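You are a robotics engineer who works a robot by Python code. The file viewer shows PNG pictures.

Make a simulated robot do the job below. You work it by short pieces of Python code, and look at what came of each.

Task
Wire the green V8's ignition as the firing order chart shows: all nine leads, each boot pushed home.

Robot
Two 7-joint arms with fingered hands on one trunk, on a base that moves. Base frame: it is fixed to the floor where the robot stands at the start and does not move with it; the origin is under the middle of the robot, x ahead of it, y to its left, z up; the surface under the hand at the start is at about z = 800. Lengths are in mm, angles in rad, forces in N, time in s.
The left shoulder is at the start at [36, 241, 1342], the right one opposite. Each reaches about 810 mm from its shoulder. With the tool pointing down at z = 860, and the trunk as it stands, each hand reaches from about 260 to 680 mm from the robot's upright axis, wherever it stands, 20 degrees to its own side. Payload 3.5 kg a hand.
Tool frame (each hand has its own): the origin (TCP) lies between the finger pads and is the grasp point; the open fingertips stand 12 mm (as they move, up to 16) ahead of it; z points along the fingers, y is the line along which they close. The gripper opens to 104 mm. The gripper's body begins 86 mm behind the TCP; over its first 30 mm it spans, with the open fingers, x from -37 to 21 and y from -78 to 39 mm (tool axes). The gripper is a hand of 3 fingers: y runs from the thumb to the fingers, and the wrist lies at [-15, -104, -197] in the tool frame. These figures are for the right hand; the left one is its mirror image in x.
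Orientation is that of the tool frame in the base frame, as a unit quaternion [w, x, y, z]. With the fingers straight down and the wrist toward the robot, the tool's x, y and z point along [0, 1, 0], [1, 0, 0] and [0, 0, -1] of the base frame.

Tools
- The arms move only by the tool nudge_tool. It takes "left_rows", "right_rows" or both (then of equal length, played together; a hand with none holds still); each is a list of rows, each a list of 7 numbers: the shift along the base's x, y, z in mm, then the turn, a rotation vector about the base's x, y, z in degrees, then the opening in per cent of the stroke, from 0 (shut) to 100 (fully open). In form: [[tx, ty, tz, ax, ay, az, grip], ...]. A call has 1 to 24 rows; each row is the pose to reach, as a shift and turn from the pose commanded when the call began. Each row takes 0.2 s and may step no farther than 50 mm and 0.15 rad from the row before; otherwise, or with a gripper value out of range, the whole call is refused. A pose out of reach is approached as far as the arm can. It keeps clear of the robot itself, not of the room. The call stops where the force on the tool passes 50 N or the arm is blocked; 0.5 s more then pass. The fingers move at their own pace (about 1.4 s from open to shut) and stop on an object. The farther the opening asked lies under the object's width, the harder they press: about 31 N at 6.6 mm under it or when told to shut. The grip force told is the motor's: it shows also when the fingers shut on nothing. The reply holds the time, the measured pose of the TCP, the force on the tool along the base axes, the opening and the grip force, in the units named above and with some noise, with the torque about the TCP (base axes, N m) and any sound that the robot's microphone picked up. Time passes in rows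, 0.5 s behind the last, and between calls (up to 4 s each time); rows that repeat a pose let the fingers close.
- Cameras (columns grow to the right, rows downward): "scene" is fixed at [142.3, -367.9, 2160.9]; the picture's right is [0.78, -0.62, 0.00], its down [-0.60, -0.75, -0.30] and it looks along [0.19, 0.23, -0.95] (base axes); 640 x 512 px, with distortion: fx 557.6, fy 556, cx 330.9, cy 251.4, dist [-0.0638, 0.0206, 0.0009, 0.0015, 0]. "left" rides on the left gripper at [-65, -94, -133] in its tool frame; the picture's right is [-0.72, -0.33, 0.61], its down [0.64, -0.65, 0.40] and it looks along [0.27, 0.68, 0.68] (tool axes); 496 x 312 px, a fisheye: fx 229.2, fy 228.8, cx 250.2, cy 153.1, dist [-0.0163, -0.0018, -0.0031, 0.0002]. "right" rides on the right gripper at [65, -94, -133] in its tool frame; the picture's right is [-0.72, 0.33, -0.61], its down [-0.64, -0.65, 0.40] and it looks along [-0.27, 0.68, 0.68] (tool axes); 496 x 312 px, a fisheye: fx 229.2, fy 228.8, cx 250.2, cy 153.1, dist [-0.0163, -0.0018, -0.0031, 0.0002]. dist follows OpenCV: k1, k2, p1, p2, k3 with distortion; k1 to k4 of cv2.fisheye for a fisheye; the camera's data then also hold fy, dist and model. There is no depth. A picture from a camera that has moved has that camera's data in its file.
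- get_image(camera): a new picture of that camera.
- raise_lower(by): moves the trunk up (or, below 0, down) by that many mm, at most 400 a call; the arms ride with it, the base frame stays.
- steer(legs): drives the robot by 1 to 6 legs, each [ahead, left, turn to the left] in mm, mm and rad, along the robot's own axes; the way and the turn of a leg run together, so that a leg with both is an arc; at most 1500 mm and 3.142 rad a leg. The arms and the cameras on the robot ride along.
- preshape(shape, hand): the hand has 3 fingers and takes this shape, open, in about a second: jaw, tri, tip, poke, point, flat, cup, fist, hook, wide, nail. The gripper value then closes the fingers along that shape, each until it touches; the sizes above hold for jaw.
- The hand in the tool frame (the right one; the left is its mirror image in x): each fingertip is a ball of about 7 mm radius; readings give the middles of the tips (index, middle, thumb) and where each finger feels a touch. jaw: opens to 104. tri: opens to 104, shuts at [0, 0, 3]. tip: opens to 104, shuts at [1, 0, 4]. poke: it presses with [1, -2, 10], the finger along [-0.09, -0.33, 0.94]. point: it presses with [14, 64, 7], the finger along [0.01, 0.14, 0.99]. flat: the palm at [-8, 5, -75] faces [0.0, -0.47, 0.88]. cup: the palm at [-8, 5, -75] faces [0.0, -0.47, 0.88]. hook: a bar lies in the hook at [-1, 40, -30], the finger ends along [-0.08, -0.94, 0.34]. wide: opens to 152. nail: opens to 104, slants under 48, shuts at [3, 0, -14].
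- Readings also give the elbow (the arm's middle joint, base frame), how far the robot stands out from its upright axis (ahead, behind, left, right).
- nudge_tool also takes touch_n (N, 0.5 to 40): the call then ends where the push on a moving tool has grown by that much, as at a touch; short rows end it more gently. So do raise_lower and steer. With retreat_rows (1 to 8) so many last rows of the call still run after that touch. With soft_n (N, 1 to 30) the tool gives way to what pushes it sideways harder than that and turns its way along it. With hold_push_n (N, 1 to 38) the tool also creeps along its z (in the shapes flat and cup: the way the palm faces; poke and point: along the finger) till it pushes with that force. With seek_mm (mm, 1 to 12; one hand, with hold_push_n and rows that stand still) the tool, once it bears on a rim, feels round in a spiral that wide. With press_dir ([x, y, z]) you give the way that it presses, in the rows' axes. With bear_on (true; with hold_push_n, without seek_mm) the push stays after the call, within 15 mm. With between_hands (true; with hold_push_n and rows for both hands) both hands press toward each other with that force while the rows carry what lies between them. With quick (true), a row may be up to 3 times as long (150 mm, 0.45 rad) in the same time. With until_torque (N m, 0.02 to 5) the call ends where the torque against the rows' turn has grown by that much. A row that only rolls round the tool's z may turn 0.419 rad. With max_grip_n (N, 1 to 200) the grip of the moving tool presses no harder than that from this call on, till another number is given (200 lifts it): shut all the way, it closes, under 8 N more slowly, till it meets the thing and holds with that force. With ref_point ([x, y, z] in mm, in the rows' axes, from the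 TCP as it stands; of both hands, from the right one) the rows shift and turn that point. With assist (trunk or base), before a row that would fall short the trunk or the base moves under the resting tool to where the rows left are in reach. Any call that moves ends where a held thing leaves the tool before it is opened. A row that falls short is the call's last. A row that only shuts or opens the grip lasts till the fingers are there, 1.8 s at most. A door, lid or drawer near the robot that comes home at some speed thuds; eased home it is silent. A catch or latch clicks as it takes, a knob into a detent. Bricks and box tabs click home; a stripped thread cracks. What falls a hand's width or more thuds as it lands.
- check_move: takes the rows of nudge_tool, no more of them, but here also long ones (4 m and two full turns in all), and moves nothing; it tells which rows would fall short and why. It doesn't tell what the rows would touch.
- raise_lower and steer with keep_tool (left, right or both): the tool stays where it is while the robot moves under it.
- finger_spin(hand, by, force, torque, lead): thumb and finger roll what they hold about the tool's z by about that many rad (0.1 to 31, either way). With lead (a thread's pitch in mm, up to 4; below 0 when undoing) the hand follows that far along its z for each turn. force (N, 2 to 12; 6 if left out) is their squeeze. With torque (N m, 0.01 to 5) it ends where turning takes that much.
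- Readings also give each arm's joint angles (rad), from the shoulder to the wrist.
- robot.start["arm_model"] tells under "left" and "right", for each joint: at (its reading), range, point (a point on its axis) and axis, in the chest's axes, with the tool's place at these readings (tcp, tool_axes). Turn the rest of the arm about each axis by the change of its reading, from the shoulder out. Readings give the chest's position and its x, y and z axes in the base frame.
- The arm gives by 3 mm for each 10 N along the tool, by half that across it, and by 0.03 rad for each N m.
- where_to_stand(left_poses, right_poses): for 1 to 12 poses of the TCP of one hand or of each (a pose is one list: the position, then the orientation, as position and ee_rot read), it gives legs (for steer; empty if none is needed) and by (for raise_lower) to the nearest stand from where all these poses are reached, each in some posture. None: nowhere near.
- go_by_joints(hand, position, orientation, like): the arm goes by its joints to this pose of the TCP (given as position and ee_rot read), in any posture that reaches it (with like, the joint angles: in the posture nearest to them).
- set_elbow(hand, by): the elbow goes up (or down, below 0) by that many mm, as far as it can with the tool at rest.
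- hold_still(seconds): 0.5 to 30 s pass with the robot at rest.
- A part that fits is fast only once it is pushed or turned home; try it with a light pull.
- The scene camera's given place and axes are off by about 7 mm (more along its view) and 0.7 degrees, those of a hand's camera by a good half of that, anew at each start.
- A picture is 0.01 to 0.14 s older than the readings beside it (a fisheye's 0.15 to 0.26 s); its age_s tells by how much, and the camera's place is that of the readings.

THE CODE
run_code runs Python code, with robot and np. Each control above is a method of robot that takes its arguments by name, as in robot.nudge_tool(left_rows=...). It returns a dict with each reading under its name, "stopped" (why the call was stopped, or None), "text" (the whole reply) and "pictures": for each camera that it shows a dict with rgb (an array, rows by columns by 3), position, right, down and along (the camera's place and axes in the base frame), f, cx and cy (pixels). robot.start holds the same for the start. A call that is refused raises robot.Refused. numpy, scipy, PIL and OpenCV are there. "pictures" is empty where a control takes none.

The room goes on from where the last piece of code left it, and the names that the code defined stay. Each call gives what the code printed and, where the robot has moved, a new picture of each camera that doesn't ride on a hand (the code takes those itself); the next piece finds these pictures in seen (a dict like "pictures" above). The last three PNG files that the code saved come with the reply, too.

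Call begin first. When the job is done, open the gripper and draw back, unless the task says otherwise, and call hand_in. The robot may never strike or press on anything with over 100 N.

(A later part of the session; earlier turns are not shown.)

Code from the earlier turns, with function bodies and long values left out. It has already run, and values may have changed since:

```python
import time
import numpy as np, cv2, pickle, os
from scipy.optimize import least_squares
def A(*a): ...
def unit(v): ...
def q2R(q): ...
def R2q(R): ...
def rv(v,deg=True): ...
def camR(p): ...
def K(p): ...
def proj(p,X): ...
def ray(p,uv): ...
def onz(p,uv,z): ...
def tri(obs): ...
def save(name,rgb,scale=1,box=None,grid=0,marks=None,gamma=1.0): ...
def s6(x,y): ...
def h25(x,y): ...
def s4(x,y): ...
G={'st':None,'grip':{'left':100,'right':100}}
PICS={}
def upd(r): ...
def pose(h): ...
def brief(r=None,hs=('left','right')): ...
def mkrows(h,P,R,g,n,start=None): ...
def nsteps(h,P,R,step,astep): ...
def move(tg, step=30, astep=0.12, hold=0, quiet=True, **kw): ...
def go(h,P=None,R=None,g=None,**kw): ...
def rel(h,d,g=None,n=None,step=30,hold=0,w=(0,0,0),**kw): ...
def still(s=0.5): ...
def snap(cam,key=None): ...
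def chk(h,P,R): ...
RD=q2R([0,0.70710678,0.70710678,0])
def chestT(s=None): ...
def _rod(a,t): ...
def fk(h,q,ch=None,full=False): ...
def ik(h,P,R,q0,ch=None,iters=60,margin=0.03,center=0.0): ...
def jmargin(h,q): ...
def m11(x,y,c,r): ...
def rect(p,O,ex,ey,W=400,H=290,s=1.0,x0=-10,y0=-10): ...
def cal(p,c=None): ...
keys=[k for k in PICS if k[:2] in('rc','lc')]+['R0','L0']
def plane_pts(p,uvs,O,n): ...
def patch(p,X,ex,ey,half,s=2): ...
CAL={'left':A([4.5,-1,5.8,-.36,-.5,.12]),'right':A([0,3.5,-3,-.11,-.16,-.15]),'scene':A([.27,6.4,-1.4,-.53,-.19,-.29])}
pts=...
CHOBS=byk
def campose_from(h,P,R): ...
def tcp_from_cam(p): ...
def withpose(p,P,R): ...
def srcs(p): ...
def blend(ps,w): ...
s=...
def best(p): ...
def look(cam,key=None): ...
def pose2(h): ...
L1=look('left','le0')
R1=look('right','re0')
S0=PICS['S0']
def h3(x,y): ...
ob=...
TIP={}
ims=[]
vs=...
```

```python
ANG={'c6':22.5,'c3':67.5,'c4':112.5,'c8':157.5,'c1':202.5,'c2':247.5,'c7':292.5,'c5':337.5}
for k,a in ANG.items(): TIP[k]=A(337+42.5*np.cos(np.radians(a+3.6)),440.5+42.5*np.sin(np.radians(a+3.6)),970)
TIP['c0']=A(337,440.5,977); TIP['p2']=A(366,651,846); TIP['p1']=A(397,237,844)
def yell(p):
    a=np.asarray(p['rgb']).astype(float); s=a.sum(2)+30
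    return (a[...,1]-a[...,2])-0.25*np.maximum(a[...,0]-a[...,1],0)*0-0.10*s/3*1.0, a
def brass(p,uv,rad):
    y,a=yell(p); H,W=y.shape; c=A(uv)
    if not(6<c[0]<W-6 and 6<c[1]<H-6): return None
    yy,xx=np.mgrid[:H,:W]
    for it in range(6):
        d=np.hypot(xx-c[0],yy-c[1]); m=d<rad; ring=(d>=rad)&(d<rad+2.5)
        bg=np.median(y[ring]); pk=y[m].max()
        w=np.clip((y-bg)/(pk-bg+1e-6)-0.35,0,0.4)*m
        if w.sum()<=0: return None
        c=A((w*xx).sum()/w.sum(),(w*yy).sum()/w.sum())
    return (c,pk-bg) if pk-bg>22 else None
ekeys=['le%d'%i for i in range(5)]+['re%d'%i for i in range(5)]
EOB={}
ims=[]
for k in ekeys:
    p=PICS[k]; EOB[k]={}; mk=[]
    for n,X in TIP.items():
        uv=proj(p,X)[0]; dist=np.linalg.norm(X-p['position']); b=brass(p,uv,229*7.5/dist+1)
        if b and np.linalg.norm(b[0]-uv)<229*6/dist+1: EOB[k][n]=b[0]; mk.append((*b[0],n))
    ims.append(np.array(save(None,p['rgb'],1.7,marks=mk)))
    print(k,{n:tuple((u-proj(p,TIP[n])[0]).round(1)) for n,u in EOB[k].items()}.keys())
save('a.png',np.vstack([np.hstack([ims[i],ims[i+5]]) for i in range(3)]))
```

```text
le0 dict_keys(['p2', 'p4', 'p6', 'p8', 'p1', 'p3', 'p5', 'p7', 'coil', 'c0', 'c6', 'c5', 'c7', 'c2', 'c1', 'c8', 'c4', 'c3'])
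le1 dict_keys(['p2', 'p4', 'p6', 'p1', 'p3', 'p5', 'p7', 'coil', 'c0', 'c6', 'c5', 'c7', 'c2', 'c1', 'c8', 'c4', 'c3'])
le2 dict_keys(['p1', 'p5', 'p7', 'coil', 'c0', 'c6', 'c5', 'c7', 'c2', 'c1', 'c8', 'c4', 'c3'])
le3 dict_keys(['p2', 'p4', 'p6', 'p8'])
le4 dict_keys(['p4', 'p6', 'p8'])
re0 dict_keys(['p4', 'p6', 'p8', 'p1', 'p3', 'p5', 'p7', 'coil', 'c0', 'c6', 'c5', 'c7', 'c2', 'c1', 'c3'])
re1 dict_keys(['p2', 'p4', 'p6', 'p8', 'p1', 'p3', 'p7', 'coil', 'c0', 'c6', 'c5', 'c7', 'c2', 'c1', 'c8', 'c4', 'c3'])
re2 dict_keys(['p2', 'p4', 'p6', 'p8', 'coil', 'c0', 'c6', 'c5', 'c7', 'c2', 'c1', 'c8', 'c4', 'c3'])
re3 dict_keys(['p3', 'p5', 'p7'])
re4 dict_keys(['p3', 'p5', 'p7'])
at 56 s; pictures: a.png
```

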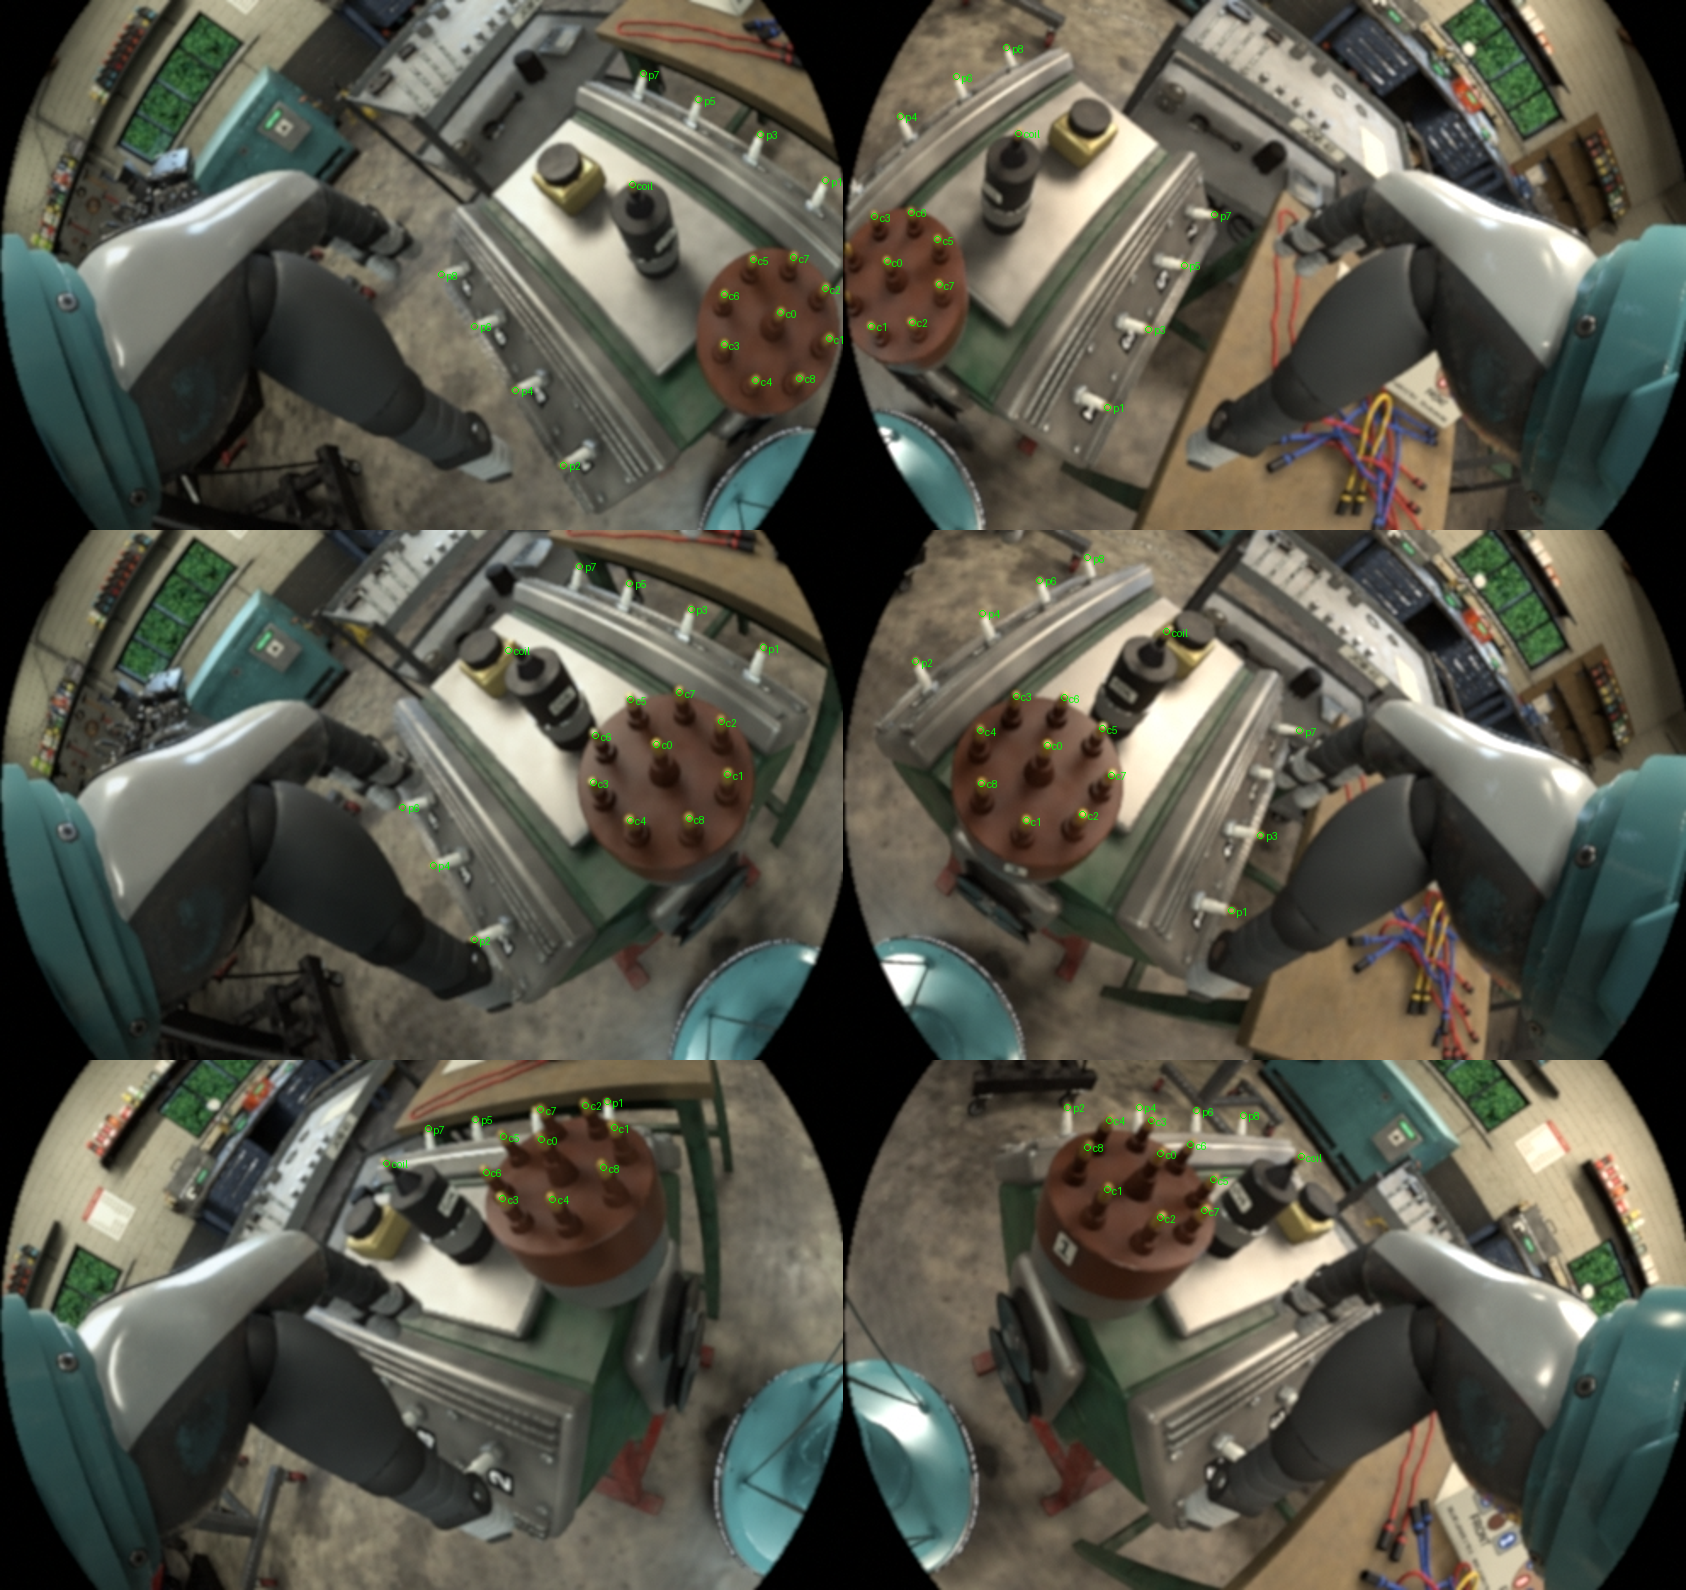

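```python
EOB['re3']['p1']=A(106,225); del EOB['le1']['coil']; del EOB['re1']['coil']; del EOB['le2']['c7']
names=list(TIP); allk=ekeys+keys
def pert(p,d):
    return withpose(p,p['P']+d[:3],rv(d[3:])@p['R'])
s_ch=s.x.copy()
def resB(v,split=False):
    cs={'left':v[0:6],'right':v[6:12]}; X=v[21:21+3*len(names)].reshape(-1,3); D=v[21+3*len(names):].reshape(-1,6); C,_=pts(v[:21]); out={}
    for i,k in enumerate(allk):
        p=cal(pert(PICS[k],D[i]),cs[PICS[k]['cam']])
        if k in EOB: out[k]=(proj(p,X[[names.index(n) for n in EOB[k]]])-np.array(list(EOB[k].values())))/0.35
        else: out[k]=(proj(p,C[[j for j,_ in CHOBS[k]]])-np.array([u for _,u in CHOBS[k]]))/0.2
    if split: return out,X,D
    return np.concatenate([o.ravel() for o in out.values()]+[v[:18]/np.array([4,4,4,.4,.4,.4]*2+[7,7,12,.7,.7,.7]),(D/A(.6,.6,.6,.06,.06,.06)).ravel()])
t0=time.time()
sB=least_squares(resB,np.r_[s_ch,np.array([TIP[n] for n in names]).ravel(),np.zeros(6*len(allk))],loss='soft_l1',f_scale=1.5,max_nfev=8)
out,X,D=resB(sB.x,True); print(time.time()-t0,sB.x[:18])
for k in ekeys: print(k,(out[k]*.35).std(0),D[allk.index(k)])
for n,x in zip(names,X): print(n,x)
```

```text
5.913146257400513 [ 1.57 -0.13  4.63 -0.47 -0.43  0.09 -1.5   0.98 -2.74 -0.05 -0.09 -0.09 -2.13  4.03 -0.38 -0.54 -0.13 -0.32]
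le0 [0.35 0.41] [-0.01 -1.25 -0.2  -0.15  0.05  0.01]
le1 [0.23 0.44] [ 0.08  1.71 -0.35  0.12  0.03  0.05]
le2 [0.42 0.62] [0.46 0.07 0.58 0.01 0.05 0.04]
le3 [0.18 0.97] [-0.21  0.36 -0.15  0.06  0.01 -0.02]
le4 [0.26 0.25] [-0.3   0.17 -0.08  0.02  0.02 -0.01]
re0 [0.27 0.67] [-0.08 -1.47 -0.17 -0.78 -0.04 -0.  ]
re1 [0.3  0.29] [ 0.01  1.6   0.05 -0.04  0.03 -0.01]
re2 [0.3  0.41] [ 0.03  1.18  0.91  0.01 -0.   -0.08]
re3 [0.07 0.99] [ 0.08  0.61  0.08  0.09 -0.02 -0.02]
re4 [0.17 0.34] [ 0.07  0.56 -0.03  0.07 -0.01 -0.01]
p2 [366.51 650.74 846.16]
p4 [466.78 656.86 846.53]
p6 [565.   662.67 848.05]
p8 [665.53 670.63 845.93]
p1 [396.96 236.45 844.23]
p3 [496.54 241.87 843.29]
p5 [597.44 249.07 842.5 ]
p7 [696.67 255.59 843.43]
coil [485.6  450.57 977.93]
c0 [337.26 440.28 977.31]
c6 [375.17 459.34 969.57]
c5 [377.28 426.59 969.69]
c7 [355.82 402.05 969.89]
c2 [323.24 399.74 969.84]
c1 [298.61 421.18 969.73]
c8 [296.24 453.71 969.68]
c4 [317.93 478.3  969.88]
c3 [350.74 480.55 969.97]
at 56 s; pictures: none, as the robot has not moved
```

```python
ekeys=['le%d'%i for i in range(1,5)]+['re%d'%i for i in range(1,5)]; allk=ekeys+keys
sB=least_squares(resB,np.r_[sB.x[:21+3*len(names)],np.zeros(6*len(allk))],loss='soft_l1',f_scale=1.5,max_nfev=15)
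out,X,D=resB(sB.x,True); print(sB.x[:18])
for k in ekeys: print(k,(out[k]*.35).std(0),D[allk.index(k)])
CAL['left'],CAL['right'],CAL['scene']=sB.x[0:6].copy(),sB.x[6:12].copy(),sB.x[12:18].copy()
for k in list(PICS):
    if k!='tmp': PICS[k]=best(PICS[k])
for n,x in zip(names,X): TIP[n]=x.copy()
yaw=np.radians(3.6); EX=A(np.cos(yaw),np.sin(yaw),0); EY=A(-np.sin(yaw),np.cos(yaw),0); EZ=A(0,0,1)
for n in names: d=TIP[n]-TIP['c0']; print(n,TIP[n],A(d@EX,d@EY,d[2]))
ims=[]
for k,ns in [('le3',['p2','p4']),('le4',['p4','p6']),('re3',['p1','p3']),('re4',['p3','p5']),('le1',['p2','p4']),('re1',['p1','p3'])]:
    p=cal(pert(PICS[k],D[allk.index(k)]))
    for n in ns:
        sg=1 if int(n[1])%2==0 else -1
        ax=unit(sg*EY+EZ); uv=proj(p,[TIP[n]-ax*t for t in (0,10,20,30,40)]); c=uv[2]
        ims.append(np.array(save(None,p['rgb'],8,(int(c[0])-24,int(c[1])-24,int(c[0])+24,int(c[1])+24),marks=uv)))
save('a.png',np.vstack([np.hstack(ims[i:i+4]) for i in (0,4,8)]))
```

```text
[ 1.28 -1.33  3.57 -0.39 -0.23  0.02 -0.02  2.16 -3.07 -0.1   0.05 -0.17 -6.09  1.2  -3.47 -0.7   0.07 -0.19]
le1 [0.14 0.2 ] [-0.48  0.6  -0.4  -0.01  0.    0.02]
le2 [0.22 0.16] [ 0.23 -0.2   0.67 -0.    0.03 -0.01]
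le3 [0.07 0.09] [-0.01  0.29 -0.22  0.01  0.01 -0.  ]
le4 [0.07 0.12] [-0.02 -0.25  0.06 -0.01 -0.    0.01]
re1 [0.19 0.14] [ 0.15 -0.21 -0.06  0.   -0.04 -0.  ]
re2 [0.19 0.16] [-0.09 -0.49 -0.18  0.01  0.01 -0.03]
re3 [0.07 0.05] [ 0.28  0.23  0.39  0.01 -0.01 -0.  ]
re4 [0.06 0.02] [-0.1   0.07 -0.13  0.    0.    0.  ]
p2 [367.4  646.6  845.45] [  42.78  207.98 -131.55]
p4 [467.2  654.12 845.82] [ 142.85  209.22 -131.19]
p6 [566.43 660.73 846.27] [ 242.3   209.59 -130.74]
p8 [665.74 667.83 846.66] [ 341.86  210.44 -130.34]
p1 [396.08 231.32 846.14] [  45.33 -208.27 -130.86]
p3 [495.85 238.21 846.14] [ 145.33 -207.67 -130.86]
p5 [594.74 245.38 847.17] [ 244.47 -206.72 -129.84]
p7 [694.2  252.02 847.39] [ 344.15 -206.33 -129.61]
coil [487.98 446.88 976.37] [150.58   1.08  -0.63]
c0 [337.77 436.34 977.  ] [0. 0. 0.]
c6 [376.33 455.83 968.02] [39.71 17.03 -8.99]
c5 [378.24 422.61 968.54] [ 39.53 -16.25  -8.47]
c7 [356.71 397.66 968.9 ] [ 16.48 -39.79  -8.11]
c2 [323.78 395.29 969.14] [-16.54 -40.09  -7.86]
c1 [299.04 417.14 968.65] [-39.86 -16.73  -8.35]
c8 [296.63 450.05 968.81] [-40.2   16.26  -8.19]
c4 [318.41 474.85 969.02] [-16.9   39.65  -7.98]
c3 [351.5  477.15 969.23] [16.27 39.87 -7.77]
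at 56 s; pictures: a.png
```

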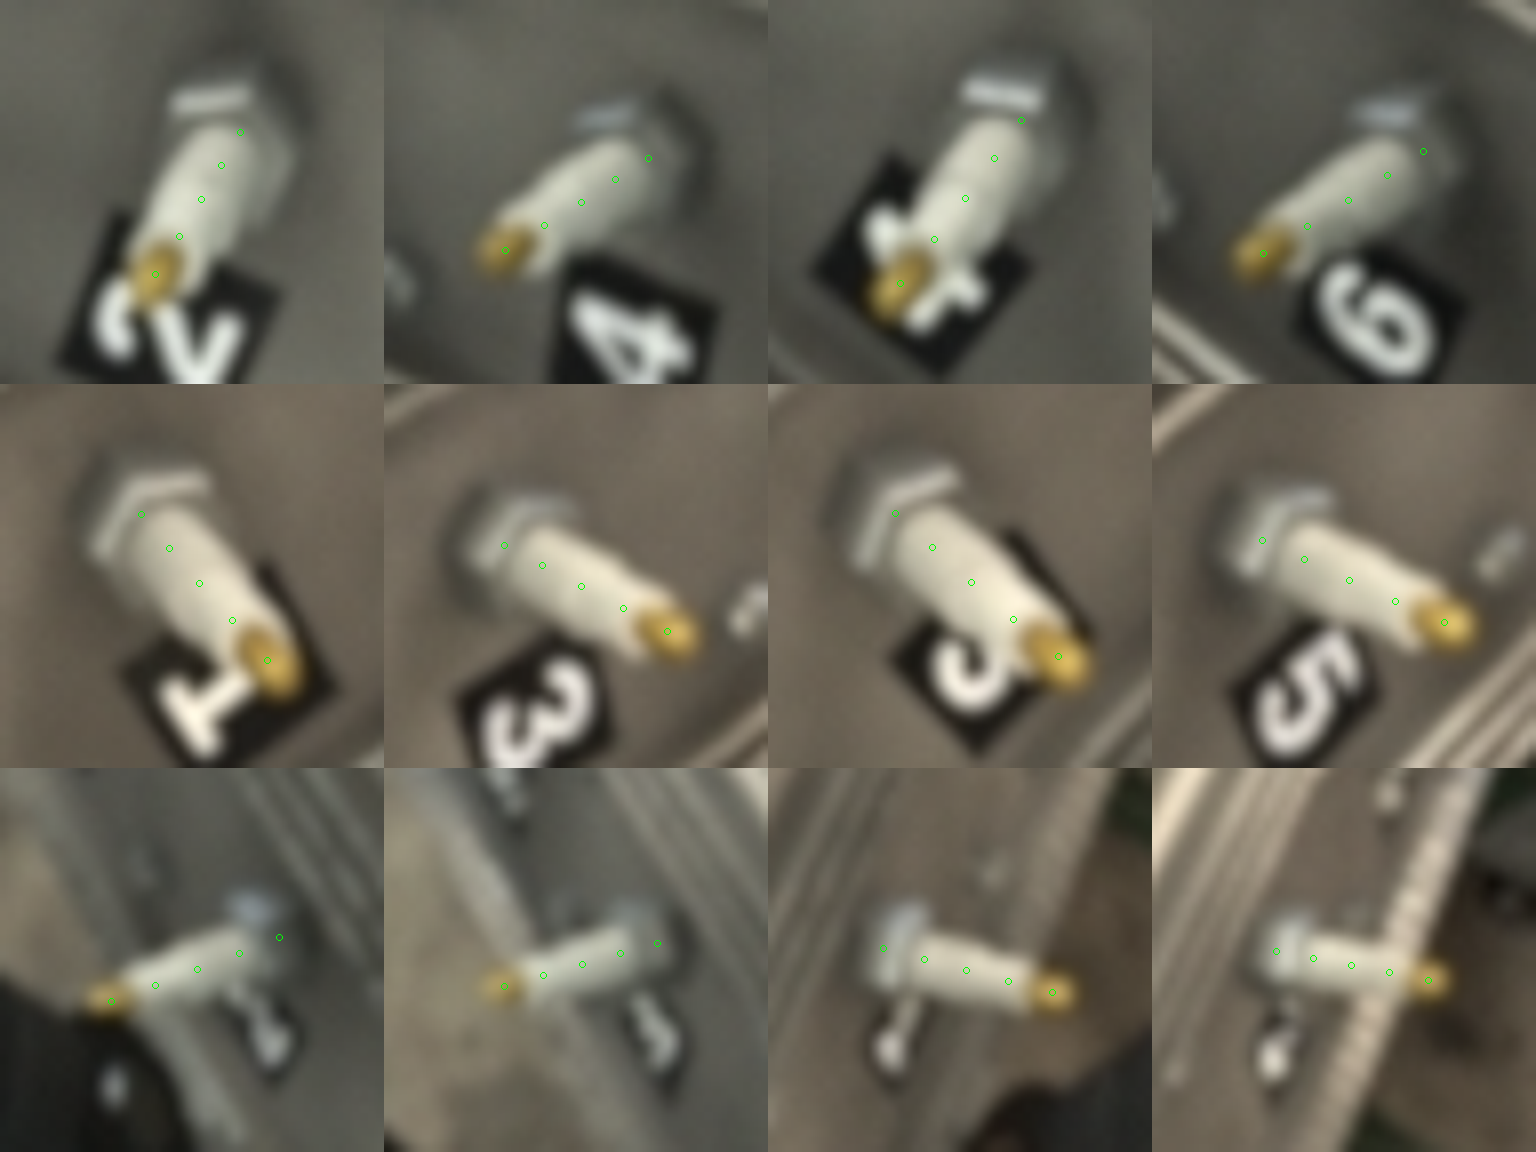

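```python
yaw=np.radians(3.95); EX=A(np.cos(yaw),np.sin(yaw),0); EY=A(-np.sin(yaw),np.cos(yaw),0)
EM={'c0':A(0,0,0),'coil':A(150.4,0,-0.5)}
for k,a in ANG.items(): EM[k]=A(43.1*np.cos(np.radians(a)),43.1*np.sin(np.radians(a)),-8.2)
for i in range(8): EM['p%d'%(i+1)]=A(44+99.7*(i//2),208.3*(1 if i%2 else -1),-130.7)
ENG={'O':TIP['c0'].copy(),'R':np.array([EX,EY,EZ]).T}
def tip(n): return ENG['O']+ENG['R']@EM[n]
def axis(n): return ENG['R']@(unit([0,1 if int(n[1])%2==0 else -1,1]) if n[0]=='p' else EZ)
print({n:(tip(n)-TIP[n]).round(1) for n in names})
move({'left':(A(480,680,1060),RD),'right':(A(480,200,1060),RD)})
move({'left':(A(440,560,1060),rv((0,0,-20))@RD),'right':(A(440,350,1120),RD)},quiet=False)
ims=[]
for sh in ['jaw','tri','tip','nail']:
    r=upd(robot.preshape(shape=sh,hand='right'))
    r=rel('right',(0,0,0),g=16,hold=2); print(sh,r['right_grip_width'],r['right_fingertips'])
    a=look('left','hs_'+sh); b=look('right','hr_'+sh)
    c=proj(a,pose('right')[0]+A(0,0,30))[0].astype(int)
    ims.append(np.hstack([np.array(save(None,a['rgb'],3.5,(c[0]-60,c[1]-60,c[0]+60,c[1]+60),gamma=.7)),np.array(save(None,b['rgb'],3.5,(190,120,310,240),gamma=.7))]))
save('a.png',np.vstack([np.hstack(ims[:2]),np.hstack(ims[2:])]))
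save('l.png',a['rgb'],2)
```

```text
{'p2': array([-0.1,  0.6,  0.8]), 'p4': array([-0.4, -0.1,  0.5]), 'p6': array([-0.2,  0.2,  0. ]), 'p8': array([-0. , -0.1, -0.4]), 'p1': array([-0.1,  0.2,  0.2]), 'p3': array([-0.4,  0.2,  0.2]), 'p5': array([ 0.2, -0.1, -0.9]), 'p7': array([ 0.2,  0.1, -1.1]), 'coil': array([-0.2, -0.2,  0.1]), 'c0': array([0., 0., 0.]), 'c6': array([ 0. , -0.3,  0.8]), 'c5': array([0.4, 0. , 0.3]), 'c7': array([ 0.3,  0.1, -0.1]), 'c2': array([ 0.3,  0.2, -0.3]), 'c1': array([0.1, 0. , 0.1]), 'c8': array([ 0.3,  0. , -0. ]), 'c4': array([ 0.2,  0.1, -0.2]), 'c3': array([-0. ,  0. , -0.4])}
L [ 441.   562.4 1058.6] F [-0.4, -0.3, 0.7] T [-0.03, 0.05, -0.03] w 103.5 gf 0.0 q [0.915, 0.62, -1.288, 1.717, 0.56, -1.044, 0.834]
R [ 442.5  349.7 1119. ] F [-0.1, 0.5, 0.0] T [0.02, 0.0, 0.0] w 103.8 gf 0.1 q [1.065, 0.51, -1.333, 1.803, 0.515, -1.414, 1.253]
  t 60.6 stopped None base [-50.9, 443.2, 0.003] chest [-44.9, 444.5, 1441.9] {"left joints allow a turn about the tool's z of": [1.92, -2.443], "right joints allow a turn about the tool's z of": [2.094, -2.443]}
jaw 14.6 [[6.3, 12.7, 3.2], [-11.1, 14.2, 3.8], [1.4, -13.6, 1.8]]
tri 15.4 [[8.7, 14.5, 4.8], [-9.1, 14.6, 4.3], [-0.3, -16.1, 2.2]]
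tip 17.6 [[0.5, 14.4, 3.4], [-8.8, -4.5, -47.2], [0.0, -15.7, 3.3]]
nail 15.5 [[3.4, 15.3, -12.6], [-8.8, -4.5, -47.2], [2.0, -15.9, -15.1]]
at 75 s; pictures: scene, a.png, l.png
```

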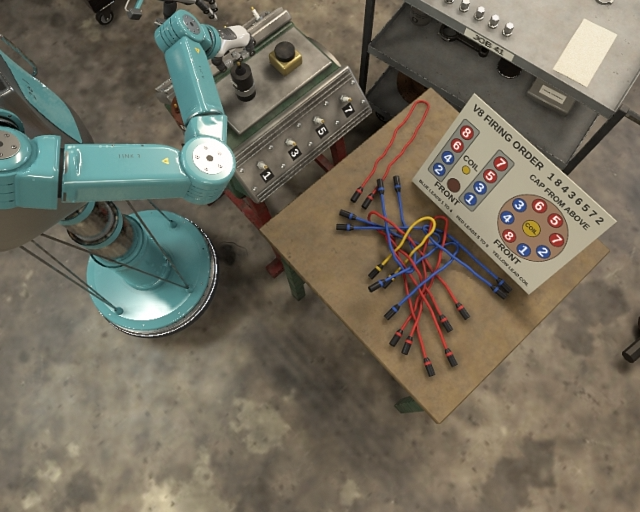

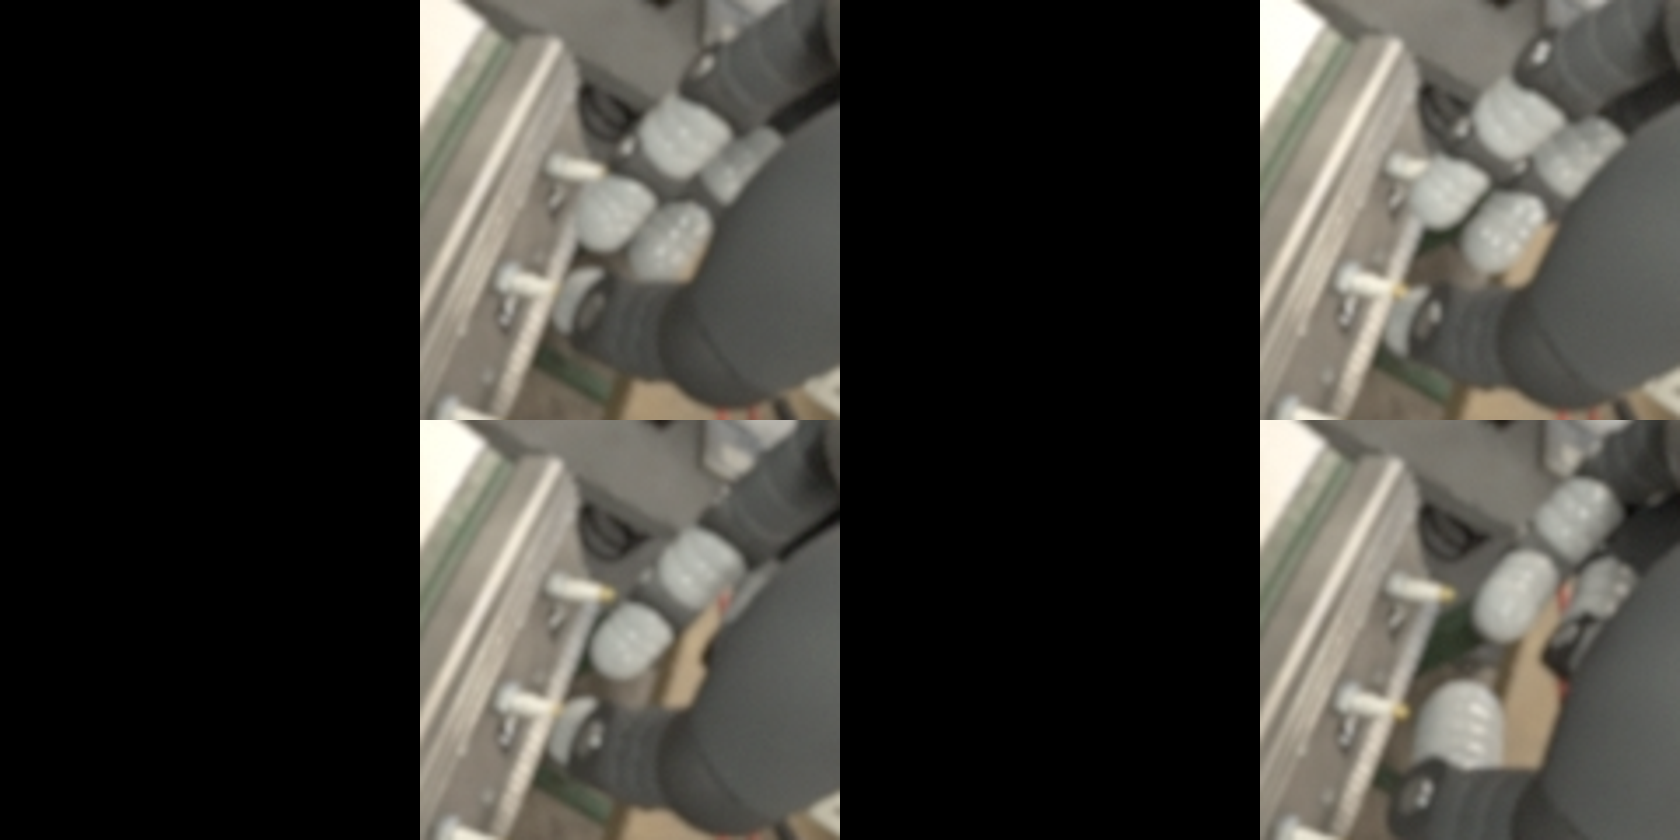

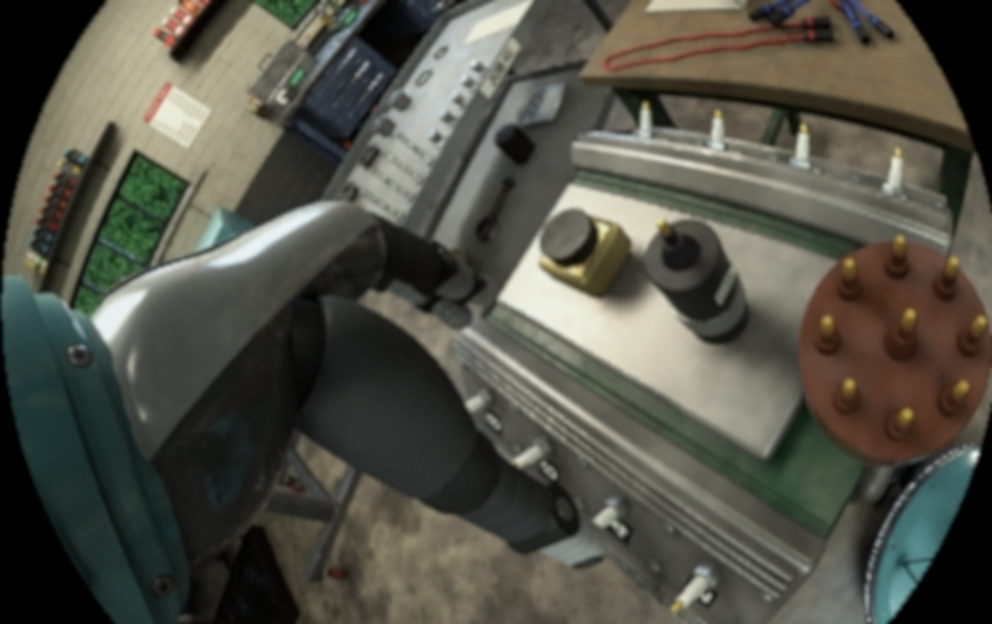

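```python
def camat(h,P,R):
    p=dict(PICS['le1' if h=='left' else 're1']); return cal(withpose(p,A(P),R))
Pr=A(470,380,1080)
for P,w in [((480,560,1100),(-45,0,-20)),((470,540,1080),(-50,0,0)),((500,540,1060),(-50,-10,0))]:
    c=camat('left',P,rv(w)@RD); print(c['position'],proj(c,[Pr,Pr+A(0,0,80)]),ik('left',A(P),rv(w)@RD,G['st']['left_joint angles']))
```

```text
[ 390.65  635.28 1226.36] [[369.61 147.71]
 [386.94  89.43]] (array([ 0.85,  0.7 , -1.12,  1.32,  1.93, -0.53, -0.12]), np.float64(0.00035004727169743607), np.float64(1.647819789979251e-06))
[ 378.89  597.53 1214.18] [[386.56 168.37]
 [421.77 108.99]] (array([ 0.72,  0.7 , -1.1 ,  1.51,  1.15, -0.36,  0.88]), np.float64(0.006290846706349514), np.float64(0.00010581338687347066))
[ 385.64  590.44 1178.29] [[418.58 177.08]
 [451.14 103.65]] (array([ 0.69,  0.63, -1.13,  1.37,  0.86, -0.16,  1.04]), np.float64(0.07951018219246314), np.float64(0.00041701994753081664))
at 75 s; pictures: none, as the robot has not moved
```

```python
go('right',Pr,RD); go('left',(470,545,1080),rv((-50,0,0))@RD,quiet=False)
ims=[]
for sh in ['jaw','tri','tip','nail']:
    r=upd(robot.preshape(shape=sh,hand='right'))
    r=rel('right',(0,0,0),g=16,hold=2); print(sh,r['right_grip_width'],r['right_fingertips'])
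    a=look('left','hs_'+sh); P,R=pose2('right')
    c=proj(a,P+A(0,0,40))[0].astype(int)
    mk=list(proj(a,[P+R@A(t) for t in r['right_fingertips']]))+list(proj(a,[P+R@A(0,0,-z) for z in (0,20,40,60,80)]))
    ims.append(np.array(save(None,a['rgb'],5,(c[0]-80,c[1]-70,c[0]+80,c[1]+70),gamma=.7,marks=mk)))
save('a.png',np.vstack([np.hstack(ims[:2]),np.hstack(ims[2:])]))
```

```text
L [ 469.6  544.2 1079.9] F [0.4, -0.7, -0.8] T [0.04, 0.02, -0.01] w 103.5 gf 0.1 q [0.719, 0.707, -1.094, 1.501, 1.204, -0.37, 0.817]
  t 77.9 stopped None base [-50.9, 443.2, 0.003] chest [-44.8, 444.4, 1441.7] {"left joints allow a turn about the tool's z of": [0.0, -2.269]}
jaw 15.4 [[5.9, 15.3, 3.4], [-11.1, 15.2, 3.7], [0.2, -15.8, 2.8]]
tri 16.5 [[8.5, 14.6, 4.0], [-9.5, 14.7, 3.8], [-0.1, -13.5, 1.9]]
tip 16.4 [[-0.1, 14.7, 3.7], [-9.2, -3.2, -47.1], [-0.6, -16.3, 3.4]]
nail 15.2 [[3.3, 14.8, -13.2], [-9.3, -4.4, -46.1], [2.6, -16.4, -14.8]]
at 92 s; pictures: scene, a.png
```

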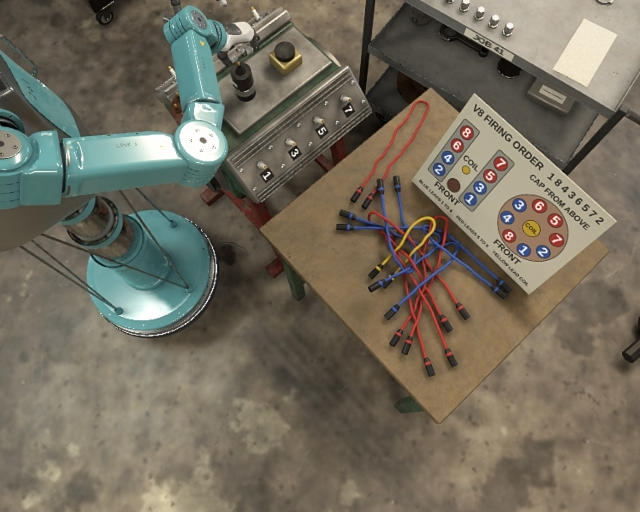

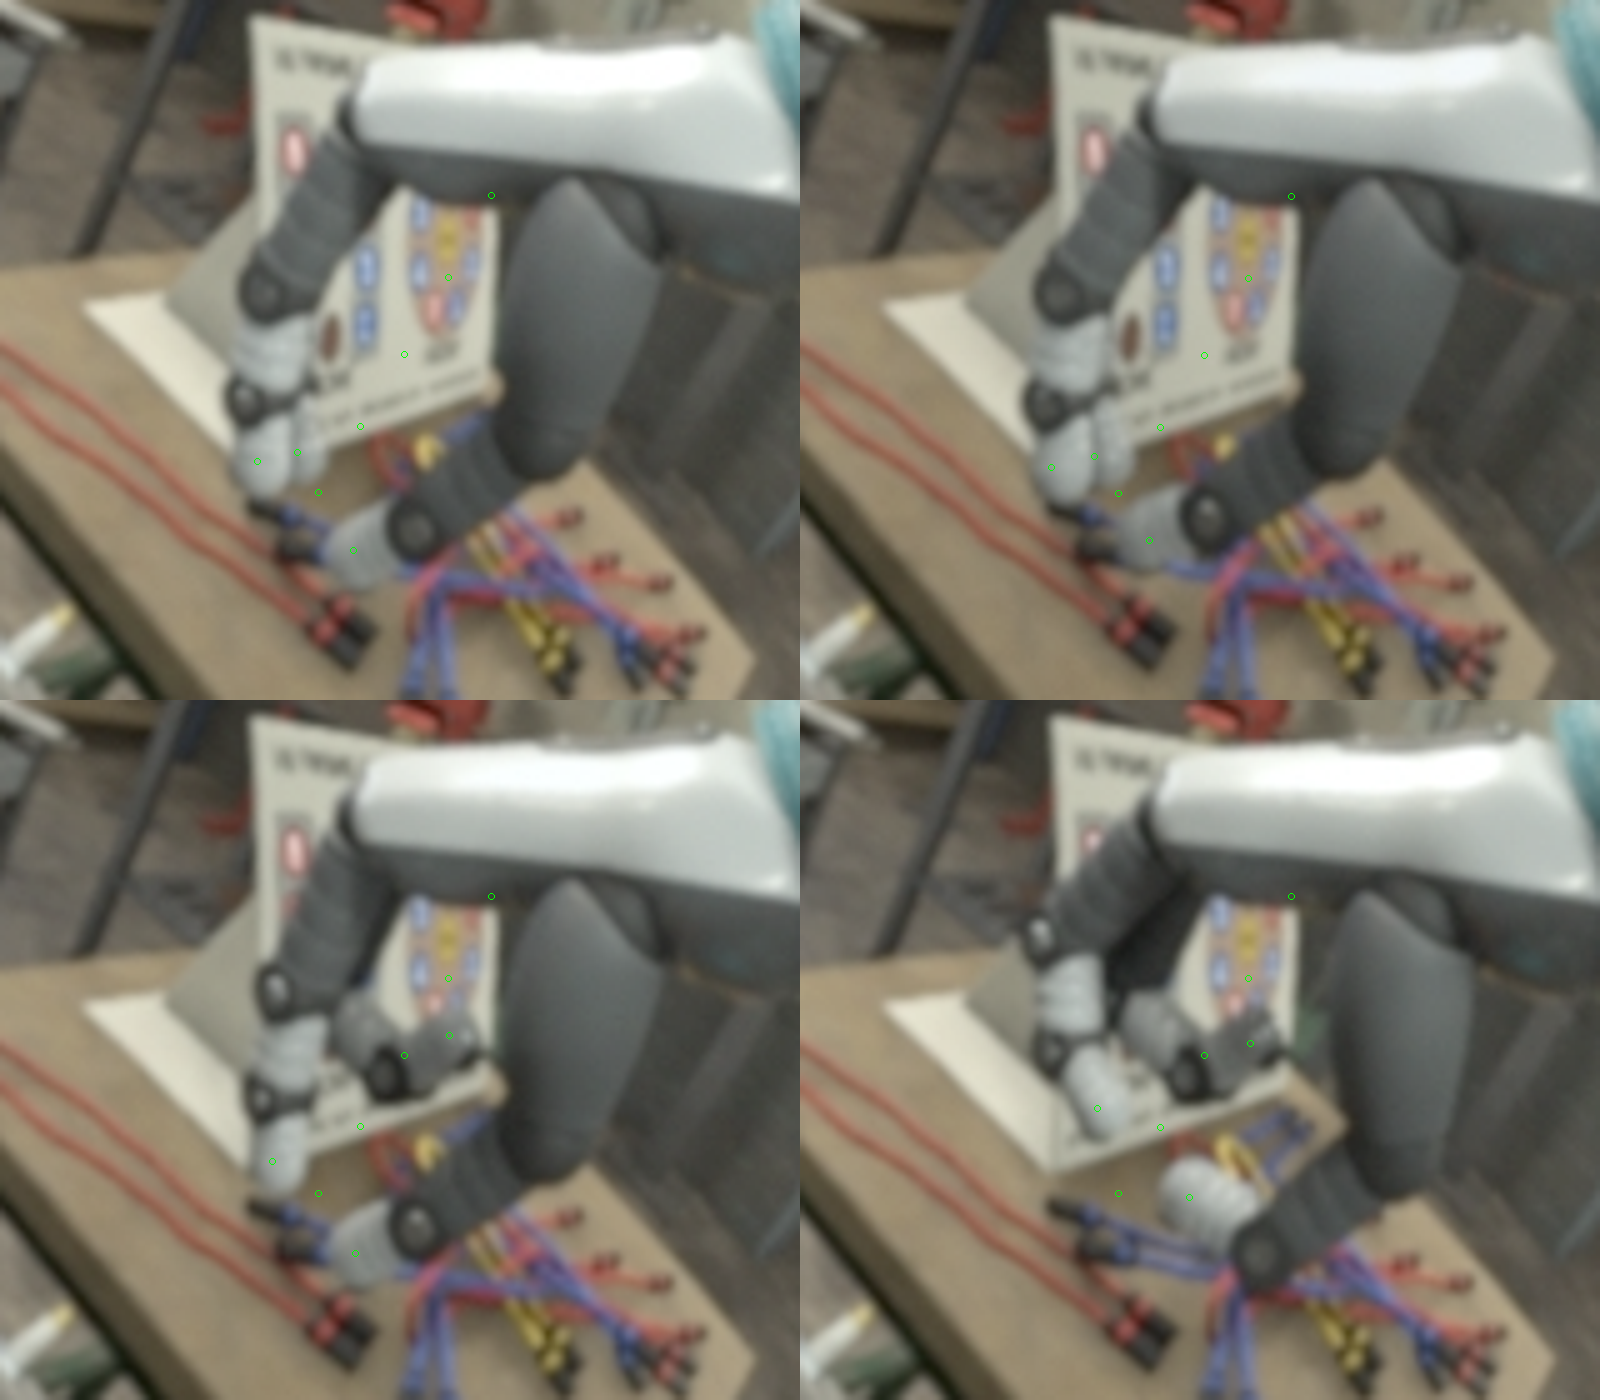

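```python
save('a.png',PICS['rc1']['rgb'],6,(40,30,290,312),grid=20,gamma=.8)
save('b.png',PICS['lc2']['rgb'],6,(260,50,496,312),grid=20,gamma=.8)
save('c.png',PICS['rc7']['rgb'],6,(0,40,230,312),grid=20,gamma=.8)
```

```text
at 92 s; pictures: a.png, b.png, c.png
```

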